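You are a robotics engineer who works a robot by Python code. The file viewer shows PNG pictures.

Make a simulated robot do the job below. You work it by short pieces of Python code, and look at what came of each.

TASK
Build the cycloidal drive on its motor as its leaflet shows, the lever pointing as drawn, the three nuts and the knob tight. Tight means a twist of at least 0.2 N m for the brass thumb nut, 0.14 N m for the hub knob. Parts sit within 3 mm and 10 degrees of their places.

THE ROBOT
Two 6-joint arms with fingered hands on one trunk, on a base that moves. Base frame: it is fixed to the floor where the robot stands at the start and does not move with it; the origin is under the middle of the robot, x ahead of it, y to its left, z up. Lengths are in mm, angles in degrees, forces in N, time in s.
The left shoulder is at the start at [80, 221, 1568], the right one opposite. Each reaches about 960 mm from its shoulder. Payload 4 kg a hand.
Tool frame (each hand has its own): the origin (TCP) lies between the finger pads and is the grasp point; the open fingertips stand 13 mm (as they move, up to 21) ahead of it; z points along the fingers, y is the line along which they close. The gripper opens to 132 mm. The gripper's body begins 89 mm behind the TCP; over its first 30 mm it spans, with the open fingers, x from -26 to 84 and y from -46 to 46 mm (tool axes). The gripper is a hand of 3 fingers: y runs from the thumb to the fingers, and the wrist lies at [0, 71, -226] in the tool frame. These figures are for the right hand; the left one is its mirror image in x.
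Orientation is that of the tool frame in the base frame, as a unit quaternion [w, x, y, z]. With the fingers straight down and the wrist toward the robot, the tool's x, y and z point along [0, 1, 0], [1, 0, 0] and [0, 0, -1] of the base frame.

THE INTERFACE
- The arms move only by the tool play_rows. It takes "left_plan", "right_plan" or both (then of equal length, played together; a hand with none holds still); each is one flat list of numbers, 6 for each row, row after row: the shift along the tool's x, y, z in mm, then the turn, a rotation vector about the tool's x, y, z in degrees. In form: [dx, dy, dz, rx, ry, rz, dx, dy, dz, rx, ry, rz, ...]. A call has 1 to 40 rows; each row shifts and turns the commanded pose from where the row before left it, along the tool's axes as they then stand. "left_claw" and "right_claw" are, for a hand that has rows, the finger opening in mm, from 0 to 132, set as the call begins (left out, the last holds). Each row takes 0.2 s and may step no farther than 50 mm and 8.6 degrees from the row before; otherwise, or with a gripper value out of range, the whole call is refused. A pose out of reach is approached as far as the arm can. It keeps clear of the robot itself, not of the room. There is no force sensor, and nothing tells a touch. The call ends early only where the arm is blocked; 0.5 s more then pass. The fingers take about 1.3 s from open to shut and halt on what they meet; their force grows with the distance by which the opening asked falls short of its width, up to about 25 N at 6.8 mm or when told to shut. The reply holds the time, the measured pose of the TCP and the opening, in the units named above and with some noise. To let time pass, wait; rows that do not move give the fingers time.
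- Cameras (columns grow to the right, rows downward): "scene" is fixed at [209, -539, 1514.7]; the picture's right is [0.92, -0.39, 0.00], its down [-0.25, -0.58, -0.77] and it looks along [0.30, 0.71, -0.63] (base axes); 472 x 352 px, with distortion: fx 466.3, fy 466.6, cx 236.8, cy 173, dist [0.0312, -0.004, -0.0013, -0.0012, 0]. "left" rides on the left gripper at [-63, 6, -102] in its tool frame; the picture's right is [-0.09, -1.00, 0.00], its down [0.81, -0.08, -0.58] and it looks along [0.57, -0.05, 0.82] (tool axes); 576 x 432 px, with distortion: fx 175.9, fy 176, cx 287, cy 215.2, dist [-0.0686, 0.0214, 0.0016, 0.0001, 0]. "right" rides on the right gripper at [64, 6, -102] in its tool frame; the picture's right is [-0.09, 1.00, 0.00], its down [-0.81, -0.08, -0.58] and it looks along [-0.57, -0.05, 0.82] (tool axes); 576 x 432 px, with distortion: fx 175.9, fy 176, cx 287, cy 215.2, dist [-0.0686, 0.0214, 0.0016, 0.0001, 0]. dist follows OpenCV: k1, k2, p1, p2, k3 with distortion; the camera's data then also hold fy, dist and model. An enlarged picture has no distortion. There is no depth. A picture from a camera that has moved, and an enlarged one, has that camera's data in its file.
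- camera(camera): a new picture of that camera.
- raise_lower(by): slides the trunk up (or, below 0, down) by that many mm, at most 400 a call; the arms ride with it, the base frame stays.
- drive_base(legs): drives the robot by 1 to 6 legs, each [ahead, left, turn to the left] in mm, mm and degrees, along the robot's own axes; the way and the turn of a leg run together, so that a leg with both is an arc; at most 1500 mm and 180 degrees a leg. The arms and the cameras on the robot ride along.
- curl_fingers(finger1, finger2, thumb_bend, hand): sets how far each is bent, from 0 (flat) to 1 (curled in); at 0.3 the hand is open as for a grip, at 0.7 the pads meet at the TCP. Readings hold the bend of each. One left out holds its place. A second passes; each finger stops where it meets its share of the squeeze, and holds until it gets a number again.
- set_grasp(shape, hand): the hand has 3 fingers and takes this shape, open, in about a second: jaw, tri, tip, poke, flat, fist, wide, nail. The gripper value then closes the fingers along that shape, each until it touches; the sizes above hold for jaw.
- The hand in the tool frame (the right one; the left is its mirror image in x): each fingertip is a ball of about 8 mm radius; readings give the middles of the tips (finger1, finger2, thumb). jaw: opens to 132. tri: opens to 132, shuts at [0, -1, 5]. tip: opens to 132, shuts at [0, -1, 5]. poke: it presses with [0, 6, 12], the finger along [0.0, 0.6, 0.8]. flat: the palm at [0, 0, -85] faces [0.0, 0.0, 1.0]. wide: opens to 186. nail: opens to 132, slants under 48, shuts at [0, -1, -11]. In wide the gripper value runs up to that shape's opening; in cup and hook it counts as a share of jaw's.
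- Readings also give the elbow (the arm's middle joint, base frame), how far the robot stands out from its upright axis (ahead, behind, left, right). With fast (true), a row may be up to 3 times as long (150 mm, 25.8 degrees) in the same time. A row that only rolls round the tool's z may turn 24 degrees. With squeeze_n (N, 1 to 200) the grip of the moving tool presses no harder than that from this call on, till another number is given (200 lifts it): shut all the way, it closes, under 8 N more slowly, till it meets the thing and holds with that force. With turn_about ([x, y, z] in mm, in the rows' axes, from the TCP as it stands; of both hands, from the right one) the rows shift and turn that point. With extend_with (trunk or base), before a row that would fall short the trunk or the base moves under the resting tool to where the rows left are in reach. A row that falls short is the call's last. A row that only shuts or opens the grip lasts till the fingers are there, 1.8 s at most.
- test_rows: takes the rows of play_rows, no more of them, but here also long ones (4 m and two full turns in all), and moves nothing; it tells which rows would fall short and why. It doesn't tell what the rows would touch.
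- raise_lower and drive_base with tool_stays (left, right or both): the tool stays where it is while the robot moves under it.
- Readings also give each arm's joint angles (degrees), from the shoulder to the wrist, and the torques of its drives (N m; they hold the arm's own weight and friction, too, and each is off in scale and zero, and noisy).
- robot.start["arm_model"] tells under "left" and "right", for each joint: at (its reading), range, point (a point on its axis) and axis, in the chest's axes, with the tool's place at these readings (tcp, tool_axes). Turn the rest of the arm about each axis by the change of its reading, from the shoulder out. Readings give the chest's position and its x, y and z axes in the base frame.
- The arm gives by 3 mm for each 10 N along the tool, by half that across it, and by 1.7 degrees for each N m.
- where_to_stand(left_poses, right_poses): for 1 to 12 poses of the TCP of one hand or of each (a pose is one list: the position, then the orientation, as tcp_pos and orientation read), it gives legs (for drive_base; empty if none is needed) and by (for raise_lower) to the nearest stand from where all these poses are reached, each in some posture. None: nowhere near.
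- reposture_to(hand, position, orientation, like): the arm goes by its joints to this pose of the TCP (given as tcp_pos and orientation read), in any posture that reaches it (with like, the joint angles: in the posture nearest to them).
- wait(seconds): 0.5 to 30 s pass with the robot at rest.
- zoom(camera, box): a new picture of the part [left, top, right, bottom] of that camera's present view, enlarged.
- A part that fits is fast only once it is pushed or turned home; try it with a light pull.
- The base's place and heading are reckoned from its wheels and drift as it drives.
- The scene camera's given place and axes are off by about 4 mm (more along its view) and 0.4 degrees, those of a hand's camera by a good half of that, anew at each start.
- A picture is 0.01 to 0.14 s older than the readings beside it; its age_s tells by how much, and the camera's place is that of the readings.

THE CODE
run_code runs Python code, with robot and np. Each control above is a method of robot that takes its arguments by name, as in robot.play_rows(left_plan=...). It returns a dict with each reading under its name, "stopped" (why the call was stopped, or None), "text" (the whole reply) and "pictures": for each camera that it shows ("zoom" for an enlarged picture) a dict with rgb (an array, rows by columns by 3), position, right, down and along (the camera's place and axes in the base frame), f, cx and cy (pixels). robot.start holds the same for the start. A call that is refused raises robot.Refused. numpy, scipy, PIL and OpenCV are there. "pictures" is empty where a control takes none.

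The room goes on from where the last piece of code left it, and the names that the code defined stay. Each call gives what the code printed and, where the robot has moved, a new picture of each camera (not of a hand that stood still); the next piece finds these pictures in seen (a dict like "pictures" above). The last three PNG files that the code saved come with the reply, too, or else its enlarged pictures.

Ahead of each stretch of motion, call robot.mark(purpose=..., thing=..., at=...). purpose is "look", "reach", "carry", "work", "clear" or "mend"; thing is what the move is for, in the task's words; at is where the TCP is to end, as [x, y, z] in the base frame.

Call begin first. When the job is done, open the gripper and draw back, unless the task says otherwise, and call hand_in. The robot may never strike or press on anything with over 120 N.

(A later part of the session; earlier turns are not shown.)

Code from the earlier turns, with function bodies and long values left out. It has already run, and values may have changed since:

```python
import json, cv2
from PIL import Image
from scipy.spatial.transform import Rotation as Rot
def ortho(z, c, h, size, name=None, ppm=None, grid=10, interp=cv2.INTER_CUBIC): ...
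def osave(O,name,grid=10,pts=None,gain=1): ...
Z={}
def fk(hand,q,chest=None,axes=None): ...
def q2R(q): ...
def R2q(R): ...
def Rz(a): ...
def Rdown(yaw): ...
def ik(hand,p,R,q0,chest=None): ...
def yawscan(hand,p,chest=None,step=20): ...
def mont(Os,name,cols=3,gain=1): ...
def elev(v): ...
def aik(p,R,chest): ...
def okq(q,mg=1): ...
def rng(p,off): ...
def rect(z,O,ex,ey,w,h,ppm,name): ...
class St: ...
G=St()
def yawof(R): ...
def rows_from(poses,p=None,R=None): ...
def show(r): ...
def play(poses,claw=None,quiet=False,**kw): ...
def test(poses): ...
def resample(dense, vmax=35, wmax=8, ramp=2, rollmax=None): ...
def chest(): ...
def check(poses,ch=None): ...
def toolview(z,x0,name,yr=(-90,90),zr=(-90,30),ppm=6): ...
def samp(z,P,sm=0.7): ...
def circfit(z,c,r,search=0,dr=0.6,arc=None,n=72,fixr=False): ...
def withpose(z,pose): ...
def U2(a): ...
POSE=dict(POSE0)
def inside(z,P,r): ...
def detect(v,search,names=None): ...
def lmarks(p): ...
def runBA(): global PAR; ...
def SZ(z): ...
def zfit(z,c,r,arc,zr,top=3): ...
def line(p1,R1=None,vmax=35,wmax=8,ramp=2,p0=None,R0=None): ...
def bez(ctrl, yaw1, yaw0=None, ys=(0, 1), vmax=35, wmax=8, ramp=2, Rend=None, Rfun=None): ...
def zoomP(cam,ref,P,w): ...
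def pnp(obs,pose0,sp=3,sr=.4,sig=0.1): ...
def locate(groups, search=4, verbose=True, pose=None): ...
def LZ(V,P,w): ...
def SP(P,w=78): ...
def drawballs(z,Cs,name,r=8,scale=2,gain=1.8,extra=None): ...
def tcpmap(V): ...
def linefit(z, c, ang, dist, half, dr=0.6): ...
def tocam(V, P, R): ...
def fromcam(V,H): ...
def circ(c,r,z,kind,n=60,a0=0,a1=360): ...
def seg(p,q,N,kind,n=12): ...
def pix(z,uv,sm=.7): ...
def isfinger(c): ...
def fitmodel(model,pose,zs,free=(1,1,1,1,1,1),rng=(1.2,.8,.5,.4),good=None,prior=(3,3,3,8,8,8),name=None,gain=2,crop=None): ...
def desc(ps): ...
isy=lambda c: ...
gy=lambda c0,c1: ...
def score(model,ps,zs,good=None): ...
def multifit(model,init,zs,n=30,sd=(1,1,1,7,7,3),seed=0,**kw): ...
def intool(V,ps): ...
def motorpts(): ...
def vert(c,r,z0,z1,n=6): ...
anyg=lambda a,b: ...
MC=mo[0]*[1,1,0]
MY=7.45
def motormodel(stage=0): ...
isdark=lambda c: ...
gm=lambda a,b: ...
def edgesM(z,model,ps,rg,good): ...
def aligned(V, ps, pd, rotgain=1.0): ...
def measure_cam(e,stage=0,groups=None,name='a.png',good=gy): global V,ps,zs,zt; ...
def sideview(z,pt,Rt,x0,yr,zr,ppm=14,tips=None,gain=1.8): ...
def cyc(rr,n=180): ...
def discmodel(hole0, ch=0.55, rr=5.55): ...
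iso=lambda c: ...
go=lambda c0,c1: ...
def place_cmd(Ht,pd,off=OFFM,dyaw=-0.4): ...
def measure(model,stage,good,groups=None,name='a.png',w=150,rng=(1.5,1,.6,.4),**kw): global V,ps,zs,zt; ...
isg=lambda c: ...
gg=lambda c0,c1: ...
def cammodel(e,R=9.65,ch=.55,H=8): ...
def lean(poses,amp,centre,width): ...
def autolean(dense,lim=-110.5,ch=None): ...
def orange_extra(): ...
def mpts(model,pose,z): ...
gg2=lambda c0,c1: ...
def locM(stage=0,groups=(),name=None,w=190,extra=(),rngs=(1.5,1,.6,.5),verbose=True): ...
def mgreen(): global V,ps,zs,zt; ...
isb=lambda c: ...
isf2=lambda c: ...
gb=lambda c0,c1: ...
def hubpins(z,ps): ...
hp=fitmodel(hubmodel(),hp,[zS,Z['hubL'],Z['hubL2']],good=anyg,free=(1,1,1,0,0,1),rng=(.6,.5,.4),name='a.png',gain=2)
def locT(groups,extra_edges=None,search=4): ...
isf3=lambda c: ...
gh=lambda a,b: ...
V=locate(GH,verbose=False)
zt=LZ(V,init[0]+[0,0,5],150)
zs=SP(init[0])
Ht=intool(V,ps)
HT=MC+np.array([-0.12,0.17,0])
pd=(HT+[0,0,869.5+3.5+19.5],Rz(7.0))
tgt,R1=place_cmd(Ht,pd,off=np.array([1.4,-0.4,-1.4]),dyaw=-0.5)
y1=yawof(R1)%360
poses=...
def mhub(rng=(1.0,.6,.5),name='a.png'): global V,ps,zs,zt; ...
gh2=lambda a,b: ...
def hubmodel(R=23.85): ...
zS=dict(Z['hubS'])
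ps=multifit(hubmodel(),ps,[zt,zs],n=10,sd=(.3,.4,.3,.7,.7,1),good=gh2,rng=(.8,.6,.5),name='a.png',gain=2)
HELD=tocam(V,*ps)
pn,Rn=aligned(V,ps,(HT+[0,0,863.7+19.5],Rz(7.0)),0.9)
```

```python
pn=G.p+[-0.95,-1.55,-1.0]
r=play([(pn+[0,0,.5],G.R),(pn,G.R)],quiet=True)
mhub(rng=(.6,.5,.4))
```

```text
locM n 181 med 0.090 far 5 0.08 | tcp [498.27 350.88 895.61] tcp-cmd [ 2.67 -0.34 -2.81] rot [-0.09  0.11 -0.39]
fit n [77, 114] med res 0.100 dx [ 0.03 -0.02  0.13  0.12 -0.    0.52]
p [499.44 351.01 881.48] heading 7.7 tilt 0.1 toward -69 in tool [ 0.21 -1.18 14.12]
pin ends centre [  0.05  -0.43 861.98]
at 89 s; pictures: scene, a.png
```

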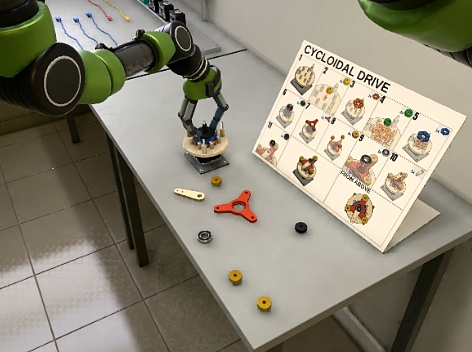

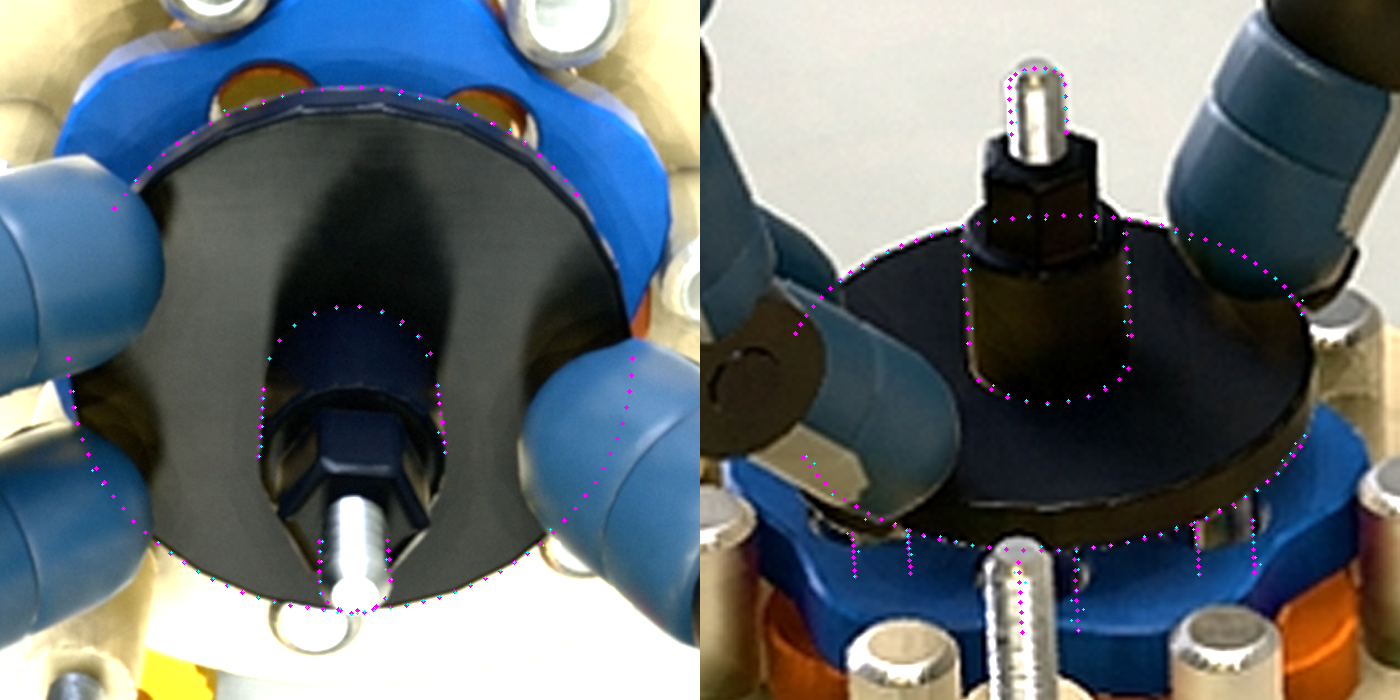

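```python
p0=G.p+[0,0.25,0]
r=play([(p0+[0,0,-d],G.R) for d in(.6,1.3,2.2,3.4,4.8,6.2)],quiet=True)
hubpins0=hubpins; hubpins=lambda z,ps:[]
mhub(rng=(.6,.5,.4))
```

```text
locM n 169 med 0.085 far 5 0.09 | tcp [497.49 351.16 890.29] tcp-cmd [ 1.89 -0.31 -1.92] rot [-0.12  0.18 -0.38]
fit n [93, 89] med res 0.105 dx [ 0.01  0.1   0.25  0.09 -0.13  3.82]
p [498.61 351.41 876.29] heading 11.0 tilt 0.1 toward -95 in tool [ 0.08 -1.16 14.  ]
pin ends centre [ -0.77  -0.05 856.79]
at 90 s; pictures: scene, left, a.png
```

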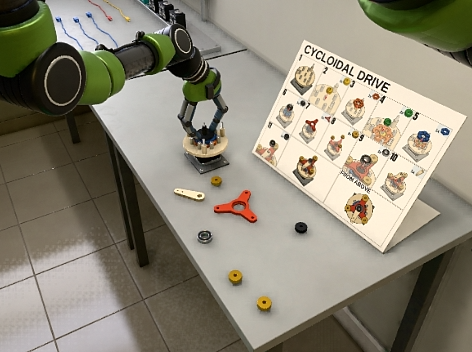

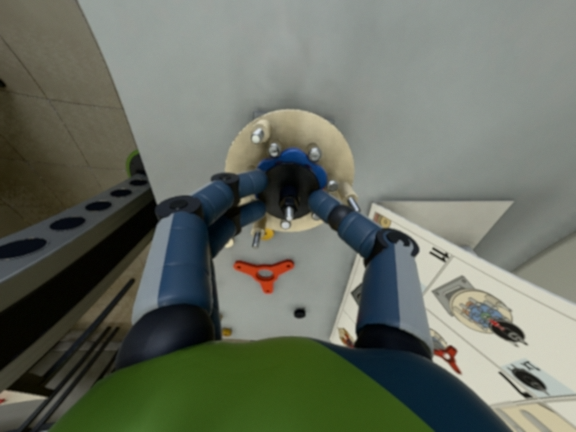

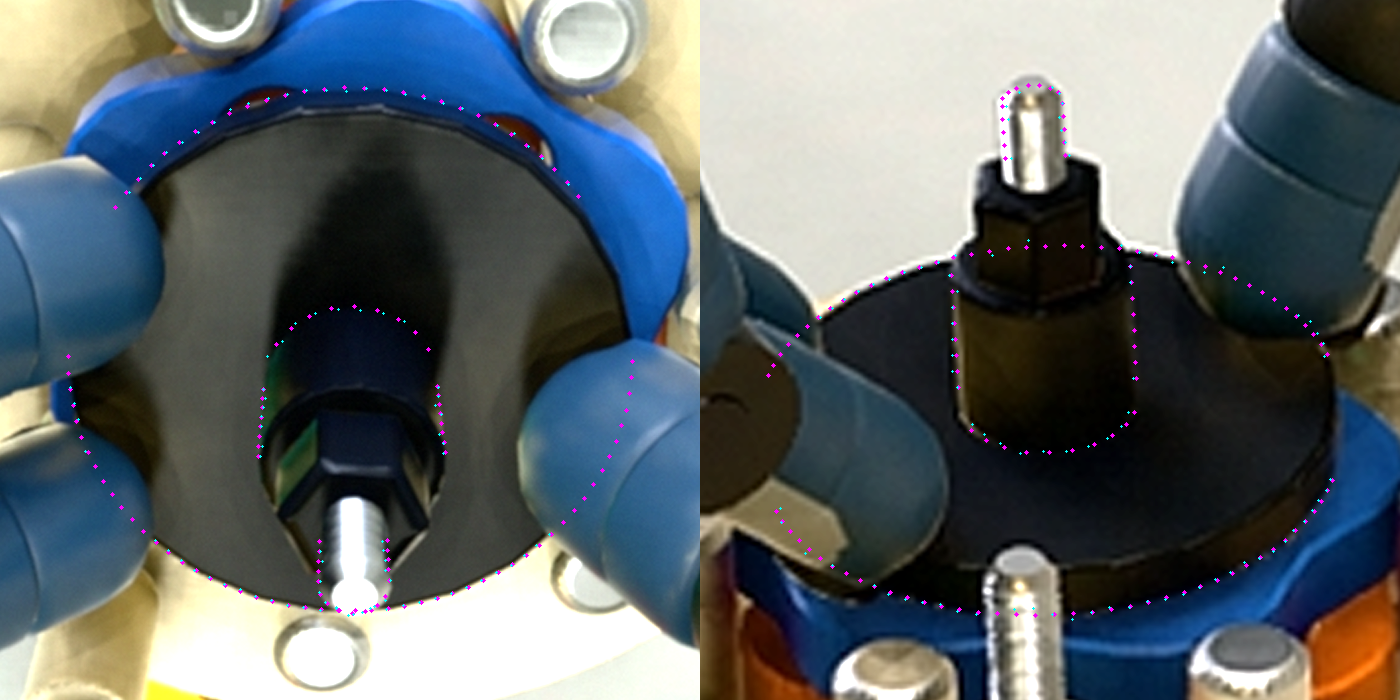

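```python
r=play([(G.p+[0.7,-0.05,-0.8],G.R),(G.p+[0.7,-0.05,-1.6],G.R)],quiet=True)
robot.mark(purpose='clear',thing='output hub',at=G.p.tolist())
r=play([(G.p,G.R)],claw=42)
def hexm(z0,z1,af=10,ch=.6):
    m=[]
    for k in range(6):
        n=U2(30+60*k);t=U2(120+60*k);h=af/2*np.tan(np.pi/6)
        m+=[seg(n*(af/2-ch)-t*(h-1)+[0,0,z1],n*(af/2-ch)+t*(h-1)+[0,0,z1],n,'all',5)]
    return m
V=locM(1,[(['nut3'],96),(['spc','sp0','sp1','sp2'],96)])
init=(HT+[0,0,874.5],Rz(7)); zt=LZ(V,init[0]+[0,0,8],130); zs=SP(init[0]); zs['gain']=1.6
ps=fitmodel(hubmodel(),init,[zt,zs],good=gh2,free=(1,1,1,1,1,0),rng=(1,.6,.5),name='a.png',gain=2); print(desc(ps),ps[0]-MC)
HUBP=ps
O=ortho(zt,ps[0],ps[0][2]+22,20,ppm=35); osave(O,'b.png',2,np.array([ps[0]+U2(7+60*k)*r_ for k in range(6) for r_ in(4,5,5.77)]),gain=4)
```

```text
t 91.8 stop None | tcp [497.5 350.  888.4] yaw -171.65 | err [ 1.21 -1.42 -2.22] [-0.19  0.14 -0.23] | w 42.2
   tips [[-11.9, 29.4, 5.6], [12.1, 29.9, 5.3], [0.7, -30.6, 3.6]] q [42.0, 0.0, 0.0, 80.7, 27.6, -48.8, 133.8] chest [75.9, -130.8, 1584.2]
locM n 170 med 0.083 far 5 0.13 | tcp [498.17 350.66 888.63] tcp-cmd [ 1.87 -0.76 -1.99] rot [-0.11  0.08 -0.38]
fit n [109, 97] med res 0.103 dx [ 0.61 -0.47 -0.02  0.31 -0.08  0.  ]
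p [499.99 351.01 874.48] heading 7.0 tilt 0.3 toward -105 [  0.49  -0.3  874.48]
at 92 s; pictures: scene, left, a.png, b.png
```

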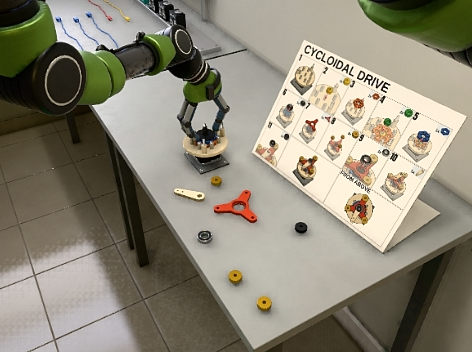

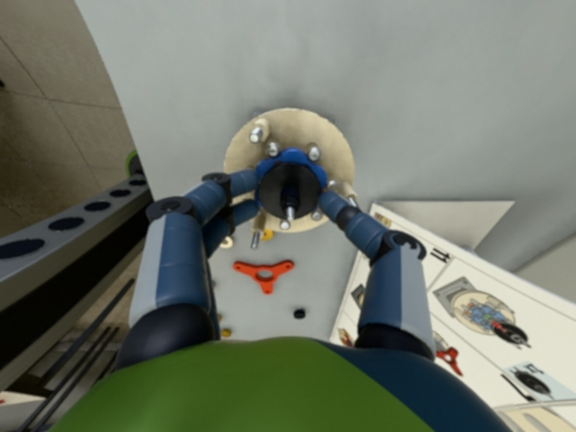

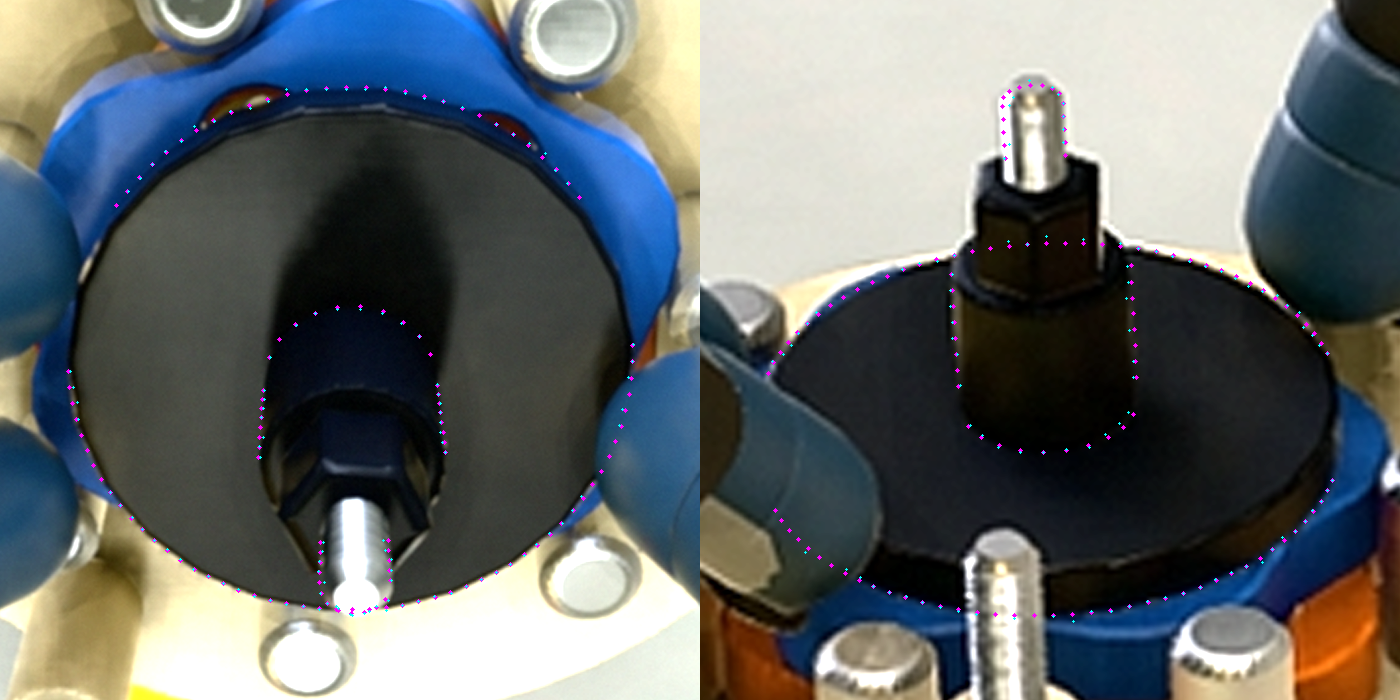

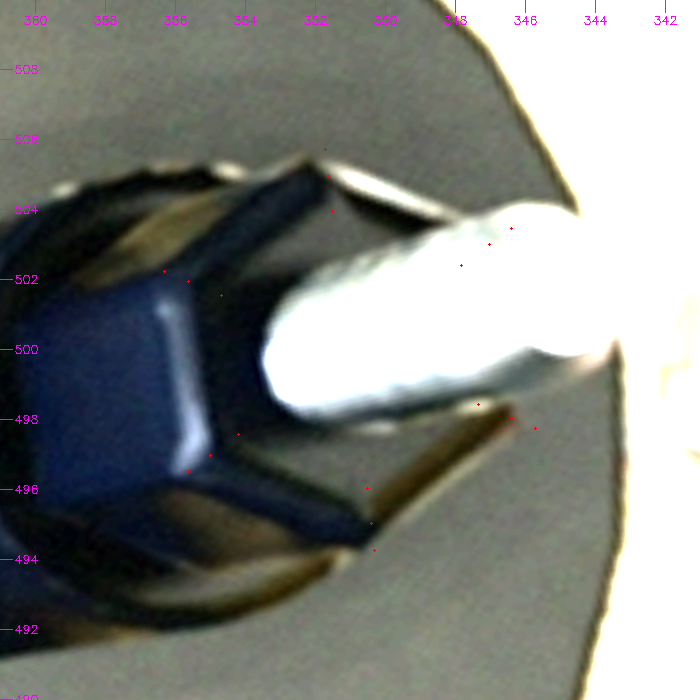

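```python
def polym(pts,H,ch=.55,step=2.0,margin=1.0):
    m=[];pts=np.array(pts,float)
    for a,b in zip(pts,np.roll(pts,-1,0)):
        L=np.linalg.norm(b-a);t=(b-a)/L;n=np.array([t[1],-t[0],0]);k=max(2,int(L/step));a2=a+t*margin;b2=b-t*margin
        m+=[seg([*a2,-ch],[*b2,-ch],n,'back',k),seg([*a2,-H+ch],[*b2,-H+ch],n,'front',k)]
    return m
out=[]
for k in range(3):
    for p in[(20.8,-12),(50.2,-9.3),(56,-4.7),(56,4.7),(50.2,9.3),(20.8,12),(12,20.8)]: out.append((Rz(120*k)@[*p,0])[:2])
SPM=polym(out,8)+[circ((0,0),16.3,-.55,'all',48)]+[circ(47*U2(120*k),3.25,-.55,'all',16) for k in range(3)]
sp=fitmodel(SPM,(np.r_[PAR['sx'],PAR['sy'],805.3],Rz(PAR['sa']-120)),[SZ(Z['spider']),withpose(Z['L1spider'],POSE['L1'])],good=anyg,free=(1,1,1,0,0,1),rng=(.6,.4),name='a.png',gain=1.2);print(desc(sp))
YS=106.1
pg=np.r_[(sp[0]-Rdown(YS)@[-0.5,17.2,0])[:2],832]-np.array([0,0.5,-2.0])
robot.mark(purpose='clear',thing='output hub',at=(G.p+[0,0,38]).tolist())
r=play([(G.p+[0,0,d],G.R) for d in(5,18,38)],quiet=True)
poses=bez([G.p+[0,-30,18],pg+[0,50,80],pg+[0,0,35],pg],YS,yaw0=yawof(G.R)%360,ys=(0.1,0.9),ramp=2); print(check(poses))
for p,R in poses[:5]: print(p,round(yawof(R)))
robot.mark(purpose='reach',thing='red spider',at=[float(pg[0]),float(pg[1]),814])
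r=play(poses,claw=88)
SPN=['spc','sp0','sp1','sp2']
GS=[(['knob'],96),(['nut1'],96),(['nut3'],96),(['lv1','lv2'],96),(['bear'],96)]
V=locate(GS+[(SPN,230)]); pt,Rt=tcpmap(V); print(pt,yawof(Rt),'tcp-cmd',pt-G.p,'spider in tool',Rt.T@(sp[0]-pt))
```

```text
fit n [211, 197] med res 0.084 dx [ 0.05 -0.09  0.06  0.    0.   -0.05]
p [505.42 155.03 805.36] heading -74.3 tilt 0.0 toward 0
14 rows; q min [ 19.  -6.   0.  68.  23. -80.  75.] max [ 41.   2.   0.  93.  41. -54. 141.] jump 7.0
True
[496.63 340.69 932.14] -171
[498.02 318.08 932.91] -173
[500.14 288.89 929.15] 180
[501.74 267.66 924.41] 172
[503.1  249.46 919.23] 164
t 96.1 stop None | tcp [511.4 138.7 831.9] yaw 105.74 | err [ 1.69  0.84 -2.1 ] [ 0.34  0.05 -0.36] | w 87.4
   tips [[-11.6, 52.3, 4.7], [11.4, 50.9, 5.0], [-0.2, -53.4, 4.3]] q [18.9, 1.5, 0.0, 68.8, 41.0, -76.8, 74.7] chest [76.5, -131.2, 1584.2]
corr [-2.7   0.95 -1.29  0.02 -0.4  -0.37] resid {'sp0': 0.19, 'sp1': 0.09, 'sp2': 0.24, 'spc': 0.12, 'nut3': 0.08, 'knob': 0.05, 'lv1': 0.13}
cam in commanded tool frame [-63.63   7.02 -99.71] [-0.3  -0.2   0.52]
[510.78 140.48 830.96] 105.576868911663 tcp-cmd [ 1.06  2.62 -3.04] spider in tool [ 1.34 15.31 25.68]
at 96 s; pictures: scene, left, a.png
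```

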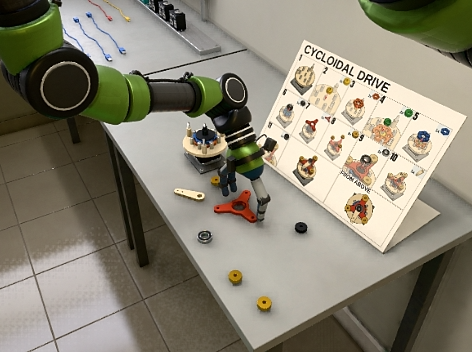

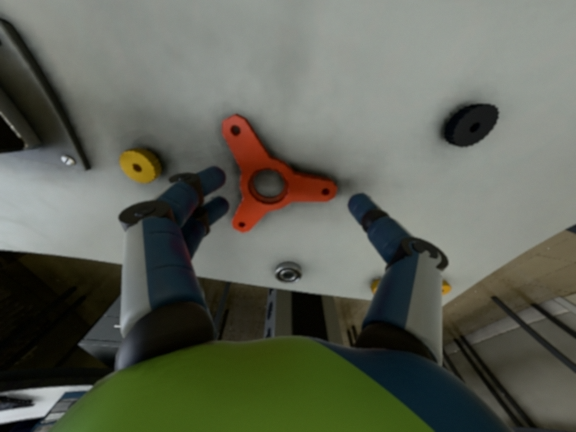

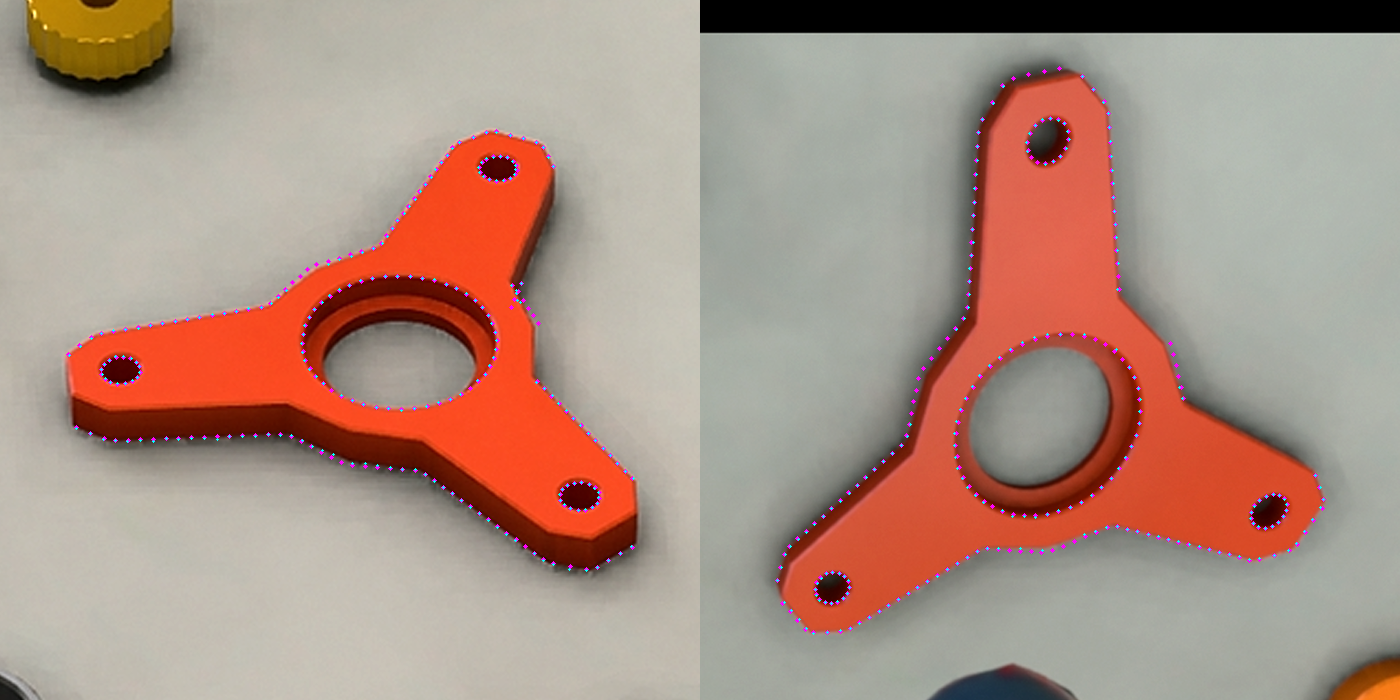

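```python
out=[]
for k in range(3):
    for p in[(20.6,-12),(50.2,-9.3),(56,-4.7),(56,4.7),(50.2,9.3),(20.6,12),(11.6,20.1)]: out.append((Rz(120*k)@[*p,0])[:2])
SPM=polym(out,8)+[circ((0,0),16.3,-.55,'all',48)]+[circ(47*U2(120*k),3.25,-.55,'all',16) for k in range(3)]
want=np.r_[(sp[0]-Rt@[-0.3,17.0,0])[:2],812.0]; d=want-pt; print(d)
r=play(bez([G.p+[d[0],d[1],d[2]/2],G.p+d],YS,vmax=7,ramp=1),quiet=True)
V=locate(GS+[(SPN,260)],verbose=False); pt,Rt=tcpmap(V); print(pt,'tcp-cmd',pt-G.p,'spider in tool',Rt.T@(sp[0]-pt))
r=play([(G.p,G.R),(G.p,G.R)],claw=0,squeeze_n=10)
V=locate(GS,verbose=False); pt,Rt=tcpmap(V); print(pt,'tcp-cmd',pt-G.p)
zt=LZ(V,sp[0],240); zs=SP(sp[0]+[0,0,5])
ps=fitmodel(SPM,sp,[zt,zs],good=go,rng=(2,1.2,.6,.4),name='a.png',gain=1.4);print(desc(ps),intool(V,ps)[0])
```

```text
[ -1.08  -1.91 -18.96]
[509.55 136.51 813.48] tcp-cmd [ 0.91  0.56 -1.56] spider in tool [-1.02 18.9   8.23]
t 98.3 stop None | tcp [508.9 134.8 814.3] yaw 105.87 | err [ 0.26 -1.15 -0.74] [ 0.    0.   -0.23] | w 71.8
   tips [[-12.6, 45.7, 4.5], [11.3, 46.0, 5.0], [0.0, -42.0, 4.2]] q [18.6, 2.7, 0.0, 64.0, 41.9, -73.9, 72.4] chest [75.9, -131.3, 1584.2]
[509.77 137.19 813.68] tcp-cmd [ 1.13  1.24 -1.36]
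fit n [210, 200] med res 0.083 dx [ 0.04 -0.18  0.04  0.03  0.1   0.22]
p [505.47 154.85 805.4 ] heading -74.0 tilt 0.1 toward -17 [-0.64 18.15  8.31]
at 98 s; pictures: scene, left, a.png
```

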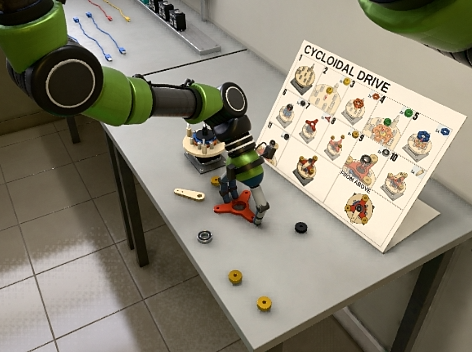

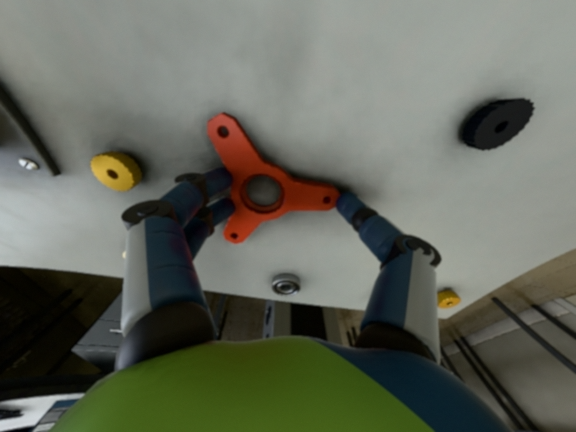

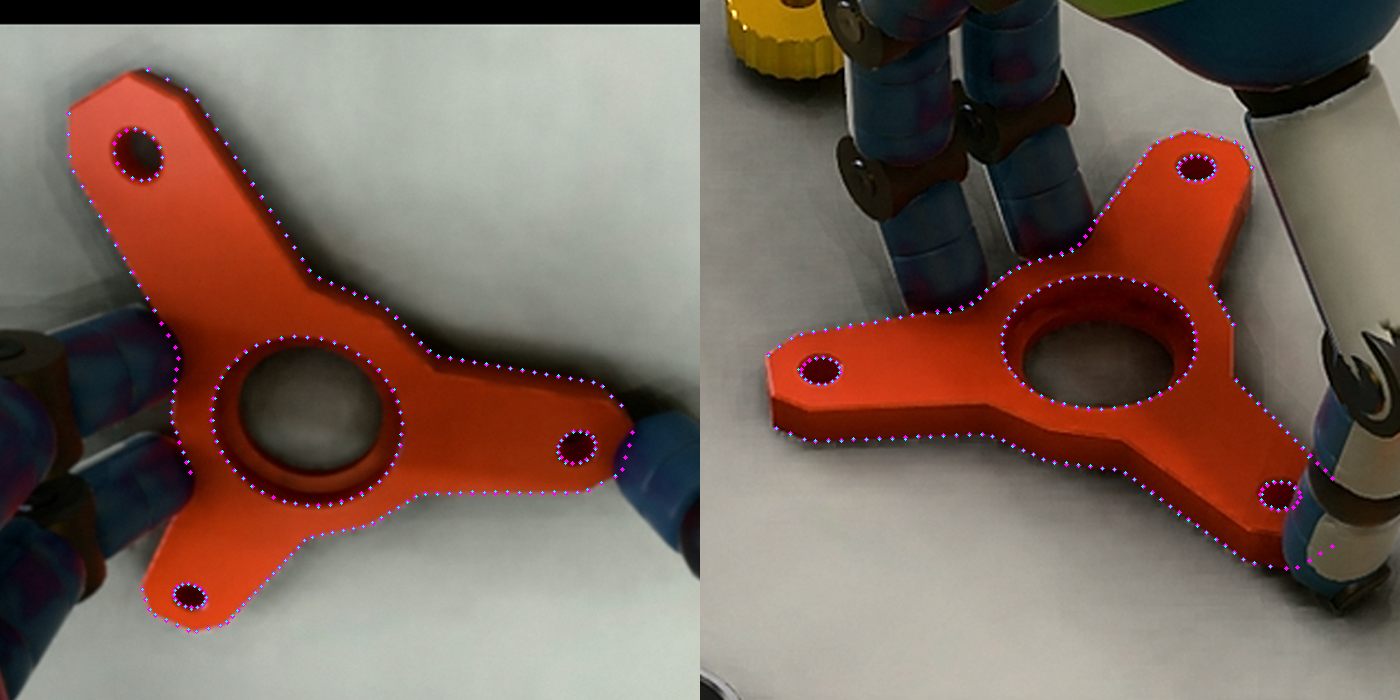

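```python
H0=tocam(V,*ps)
robot.mark(purpose='carry',thing='red spider',at=[517,353,893])
r=play([(G.p+[0,0,d],G.R) for d in(1,2,3,4.5,7,11,15,17)])
V=locate(GS,verbose=False); pt,Rt=tcpmap(V); print(pt,'tcp-cmd',pt-G.p)
init=fromcam(V,H0); zt=LZ(V,init[0],240); zs=SP(init[0]+[0,0,5])
drawballs(zs,[],'b.png',gain=1.3)
ps=fitmodel(SPM,init,[zt,zs],good=go,rng=(3,2,1.2,.6,.4),name='a.png',gain=1.4);print(desc(ps),intool(V,ps)[0])
```

```text
t 100.3 stop None | tcp [510.8 135.4 830.9] yaw 105.74 | err [ 2.16 -0.55 -1.14] [-0.23 -0.03 -0.36] | w 62.2
   tips [[-12.6, 41.3, 4.7], [12.0, 40.7, 5.0], [0.0, -37.9, 4.5]] q [18.7, 1.3, 0.0, 68.7, 41.6, -76.5, 74.5] chest [76.4, -131.2, 1584.2]
[509.52 136.94 829.14] tcp-cmd [ 0.88  0.99 -2.9 ]
fit n [96, 89] med res 0.169 dx [0.99 0.47 1.17 1.63 3.67 1.61]
p [506.36 155.06 821.95] heading -72.5 tilt 3.2 toward -30 [-1.74 18.33  7.16]
at 100 s; pictures: scene, left, b.png, a.png
```

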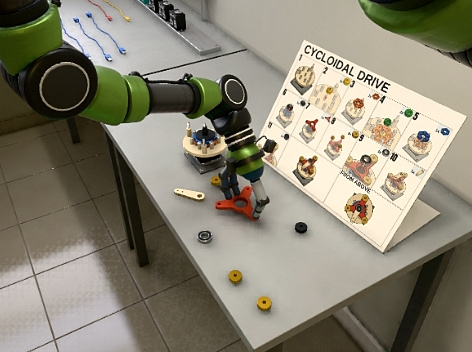

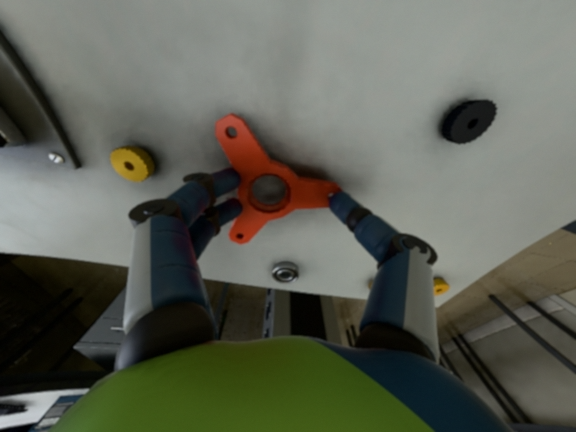

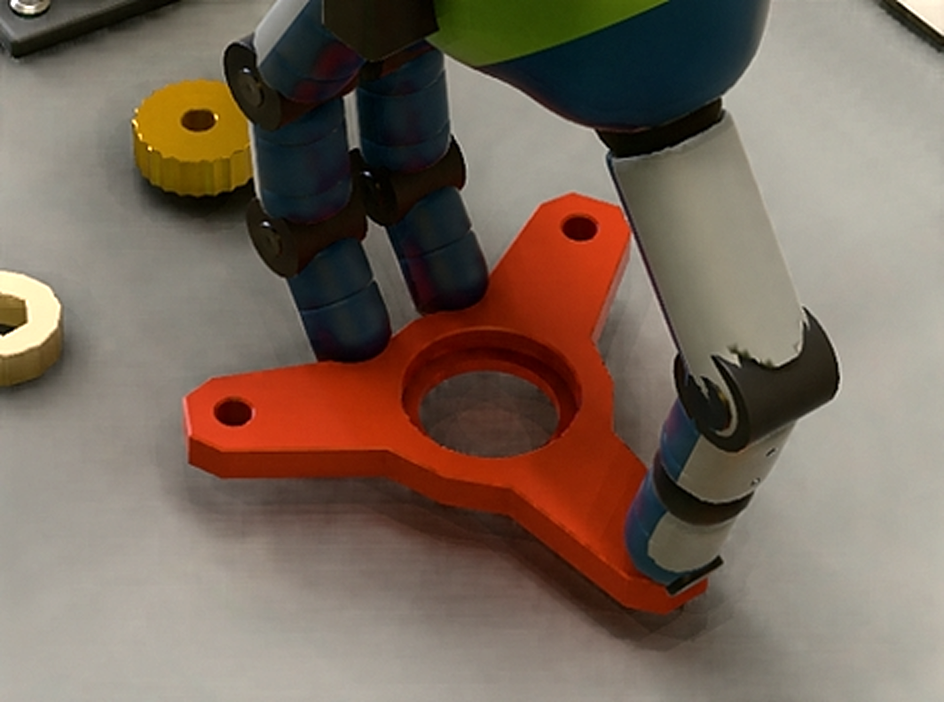

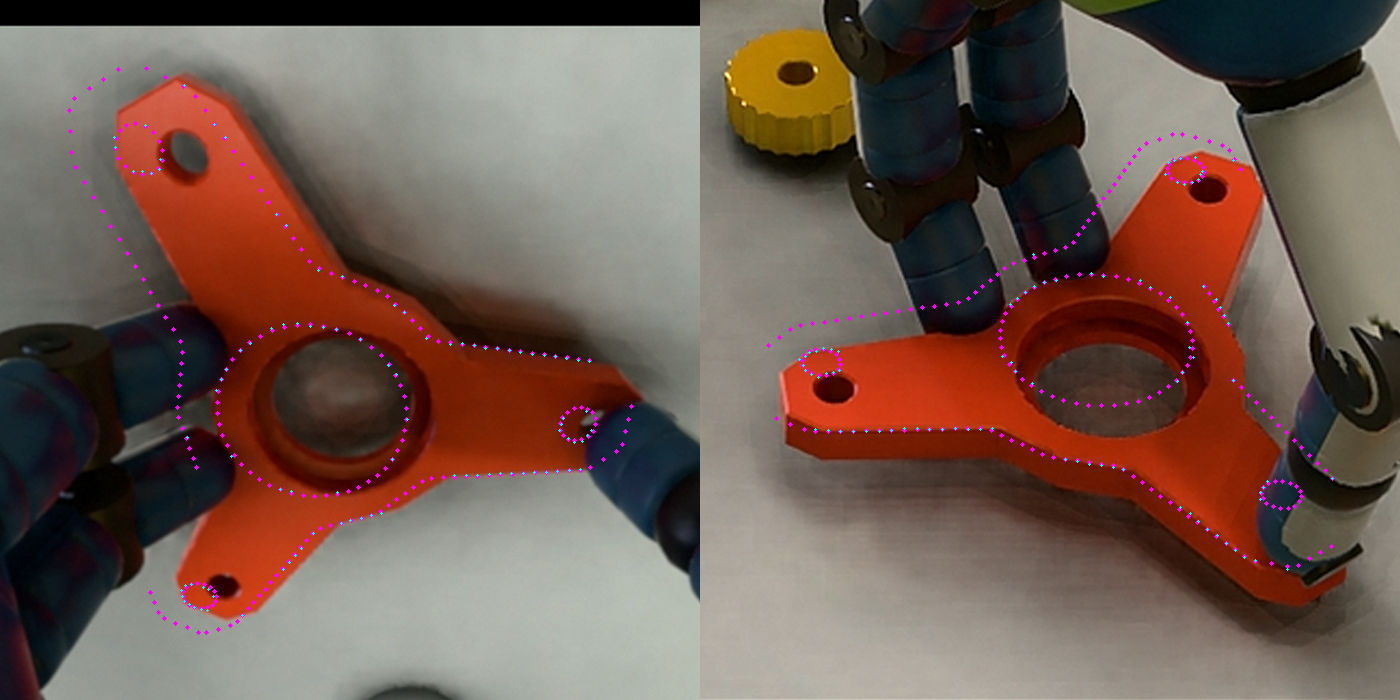

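```python
Rt=tcpmap(V)[1]
i2=(init[0]+Rt@[0,-4.5,3],Rot.from_rotvec(Rt@[np.radians(-3),0,0]).as_matrix()@init[1])
ps=multifit(SPM,i2,[zt,zs],n=25,sd=(1,1,1.5,3,3,1),good=go,rng=(2.5,1.5,1,.6,.4),prior=(10,10,10,20,20,20),name='a.png',gain=1.4);print(desc(ps),intool(V,ps)[0])
for nm,P in dict(tip_top=[56,0,0],tip_bot=[56,0,-8],fork=[-21,0,0],armL=[-28,48,-8],armR=[-28,-48,-8]).items():
    W=ps[0]+ps[1]@P; print(nm,W,Rt.T@(W-pt))
zt2=LZ(V,ps[0]+ps[1]@[54,0,0],96);drawballs(zt2,[],'b.png',gain=2)
Image.fromarray(cv2.resize(np.clip(zs['rgb'][230:330,280:400]*1.8,0,255).astype(np.uint8),None,fx=8,fy=8,interpolation=cv2.INTER_CUBIC)).save('c.png')
```

```text
98.4 p [506.93 150.13 819.38] heading -74.1 tilt 3.8 toward -75
98.4 p [506.93 150.14 819.38] heading -74.1 tilt 3.8 toward -75
98.4 p [506.93 150.13 819.39] heading -74.1 tilt 3.8 toward -75
98.4 p [506.93 150.13 819.39] heading -74.1 tilt 3.8 toward -75
fit n [165, 183] med res 0.079 dx [ 0.01 -0.01  0.02  0.02 -0.02 -0.  ]
p [506.93 150.12 819.4 ] heading -74.1 tilt 3.9 toward -75 [-0.93 13.42  9.71]
tip_top [522.22  96.38 815.63] [ -1.1  -42.44  13.64]
tip_bot [522.09  96.9  807.65] [ -1.   -41.88  21.62]
fork [501.2  170.28 820.81] [-0.86 34.37  8.24]
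armL [545.32 190.65 813.35] [-48.73  42.11  16.35]
armR [452.98 164.38 813.24] [47.26 41.72 15.11]
at 100 s; pictures: a.png, b.png, c.png
```

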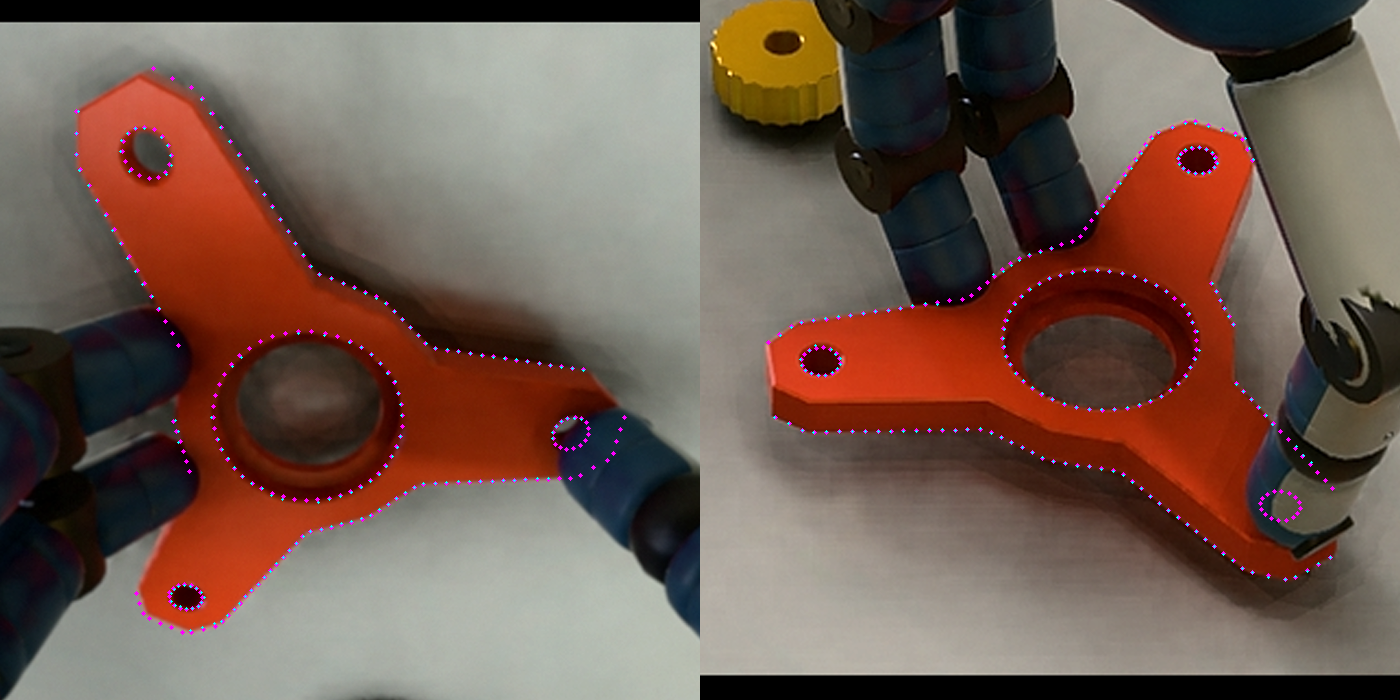

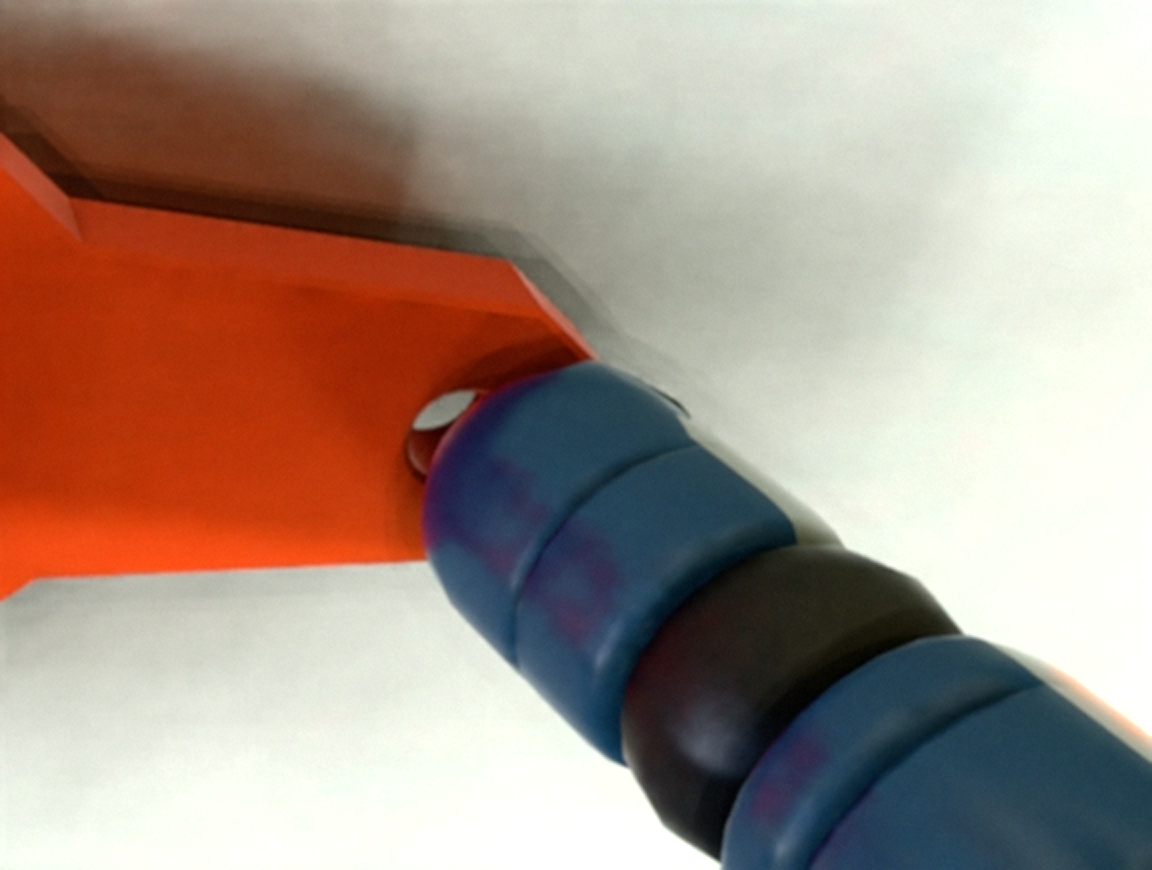

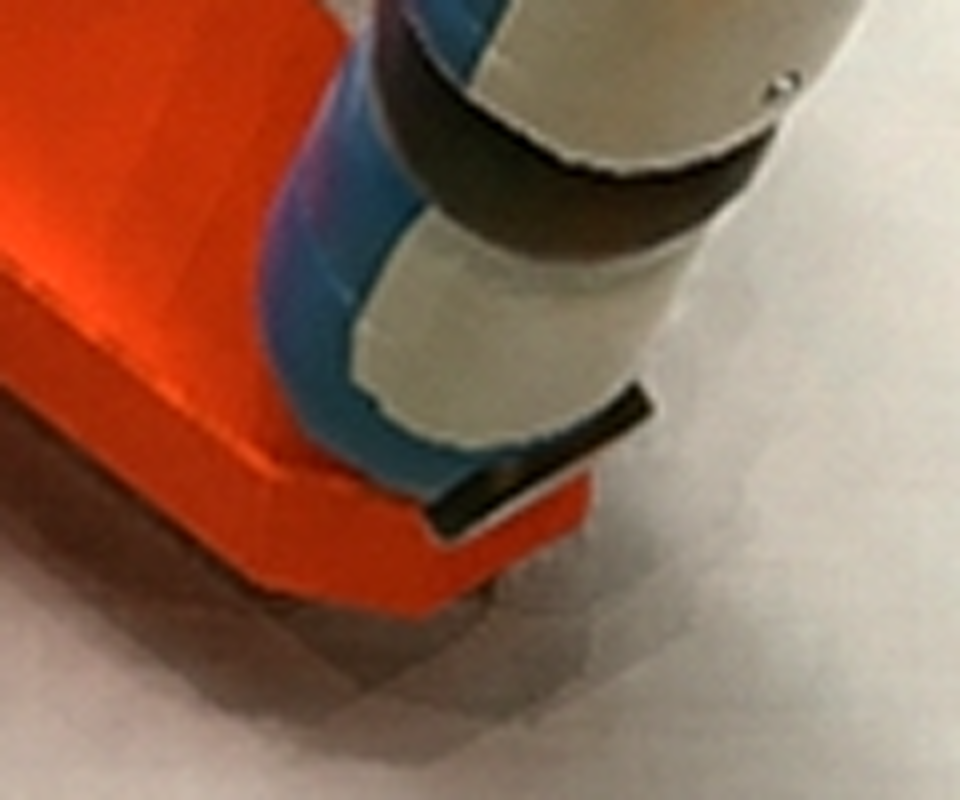

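```python
HELD=tocam(V,*ps); Ht=intool(V,ps)
pd=(MC+[0,0,893.1+4+8],Rz(MY))
tgt,R1=place_cmd(Ht,pd,off=np.array([1.8,-0.4,-2.0]),dyaw=-0.45); y1=yawof(R1)%360; print(tgt,y1,R1[:,2])
poses=bez([G.p+[0,0,110],G.p+[0,40,140],tgt+[0,-40,45],tgt+[0,0,45],tgt+[0,0,30],tgt+[0,0,4]],y1,ys=(0.12,0.7),vmax=24,wmax=7,ramp=3,Rend=R1)+[(tgt+[0,0,1.5],R1),(tgt,R1)]; print(check(poses))
outl=np.array([[*p,-8] for p in out])
for p,R in poses:
    W=p+[1.8,-0.4,-2]+(Ht[0]+outl@Ht[1].T)@R.T; c=p+R@Ht[0]
    print(p,round(yawof(R)),'low %.0f'%W[:,2].min(),'centre off %.0f'%np.linalg.norm((c-MC)[:2]),'max x %.0f'%W[:,0].max())
```

```text
[510.44 352.26 917.72] 187.66826921579403 [ 0.07  0.02 -1.  ]
23 rows; q min [ 19.  -5.   0.  70.  27. -89.  76.] max [ 42.   1.   0.  97.  41. -50. 138.] jump 6.0
True
[508.64 136.   837.74] 106 low 814 centre off 202 max x 549
[508.64 136.42 849.13] 106 low 825 centre off 202 max x 549
[508.64 138.11 866.15] 106 low 842 centre off 200 max x 549
[508.67 143.22 888.34] 106 low 865 centre off 195 max x 549
[508.73 152.9  908.93] 107 low 885 centre off 185 max x 549
[508.85 167.71 926.17] 112 low 903 centre off 171 max x 545
[508.98 183.29 937.27] 118 low 914 centre off 156 max x 539
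[509.1  197.32 944.13] 125 low 921 centre off 143 max x 540
[509.23 210.65 948.93] 132 low 926 centre off 130 max x 543
[509.35 223.57 952.43] 138 low 930 centre off 118 max x 547
[509.46 236.26 955.  ] 145 low 933 centre off 107 max x 549
[509.58 248.83 956.86] 152 low 935 centre off 95 max x 552
[509.7  261.38 958.12] 158 low 936 centre off 84 max x 553
[509.82 274.06 958.85] 165 low 937 centre off 73 max x 555
[509.93 287.09 959.03] 172 low 938 centre off 61 max x 555
[510.06 300.96 958.55] 178 low 938 centre off 49 max x 555
[510.2  317.49 956.82] -175 low 936 centre off 34 max x 555
[510.37 339.22 950.75] -172 low 930 centre off 13 max x 556
[510.44 350.65 938.67] -172 low 918 centre off 2 max x 556
[510.44 352.21 927.42] -172 low 907 centre off 2 max x 556
[510.44 352.26 921.72] -172 low 901 centre off 2 max x 556
[510.44 352.26 919.22] -172 low 899 centre off 2 max x 556
[510.44 352.26 917.72] -172 low 897 centre off 2 max x 556
at 100 s; pictures: none, as the robot has not moved
```

```python
r=play(poses)
def mspider(rng=(2,1.2,.6,.4),stage=2):
    global V,ps,zt,zs
    V=locM(stage,[(['nut3'],96),(['knob'],96),(['nut1','nut2'],96)],name='c.png')
    init=fromcam(V,HELD); zt=LZ(V,init[0],250); zs=SP(init[0])
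    ps=fitmodel(SPM,init,[zt,zs],good=gr,rng=rng,name='a.png',gain=1.3); print(desc(ps),'in tool',intool(V,ps)[0])
    for k in range(3): print('  hole',k,ps[0]+ps[1]@(47*U2(120*k)+[0,0,-8])-(MC+47*U2(MY+120*k)))
isr=lambda c:(c[...,0]>c[...,1]*2.0)&(c[...,0]>c[...,2]*2.2)
gr=lambda c0,c1:(isr(c0)|isr(c1))&~(isf3(c0)|isf3(c1))
gm=lambda a,b:~(isfinger(a)|isfinger(b)|isdark(a)|isdark(b)|isr(a)|isr(b))
mspider()
```

```text
t 105.2 stop None | tcp [512.2 352.5 916.1] yaw -172.80 | err [ 1.76  0.24 -1.62] [-0.17 -0.42 -0.49] | w 62.2
   tips [[-12.6, 41.3, 4.7], [12.0, 40.7, 5.0], [0.0, -37.9, 4.5]] q [42.5, -1.0, 0.0, 85.4, 31.2, -49.8, 131.6] chest [76.2, -130.6, 1584.2]
locM n 59 med 0.077 far 3 0.10 | tcp [512.49 352.86 915.08] tcp-cmd [ 2.05  0.6  -2.64] rot [-0.1  -0.18 -0.61]
fit n [175, 149] med res 0.075 dx [ 0.07 -0.12 -0.34  1.05  0.06  0.05]
p [499.85 352.21 904.08] heading 7.3 tilt 1.0 toward -97 in tool [-0.8  13.39 10.06]
  hole 0 [  0.38   0.94 896.28]
  hole 1 [  0.44   1.08 896.63]
  hole 2 [  0.29   1.07 895.32]
at 105 s; pictures: scene, left, c.png, a.png
```

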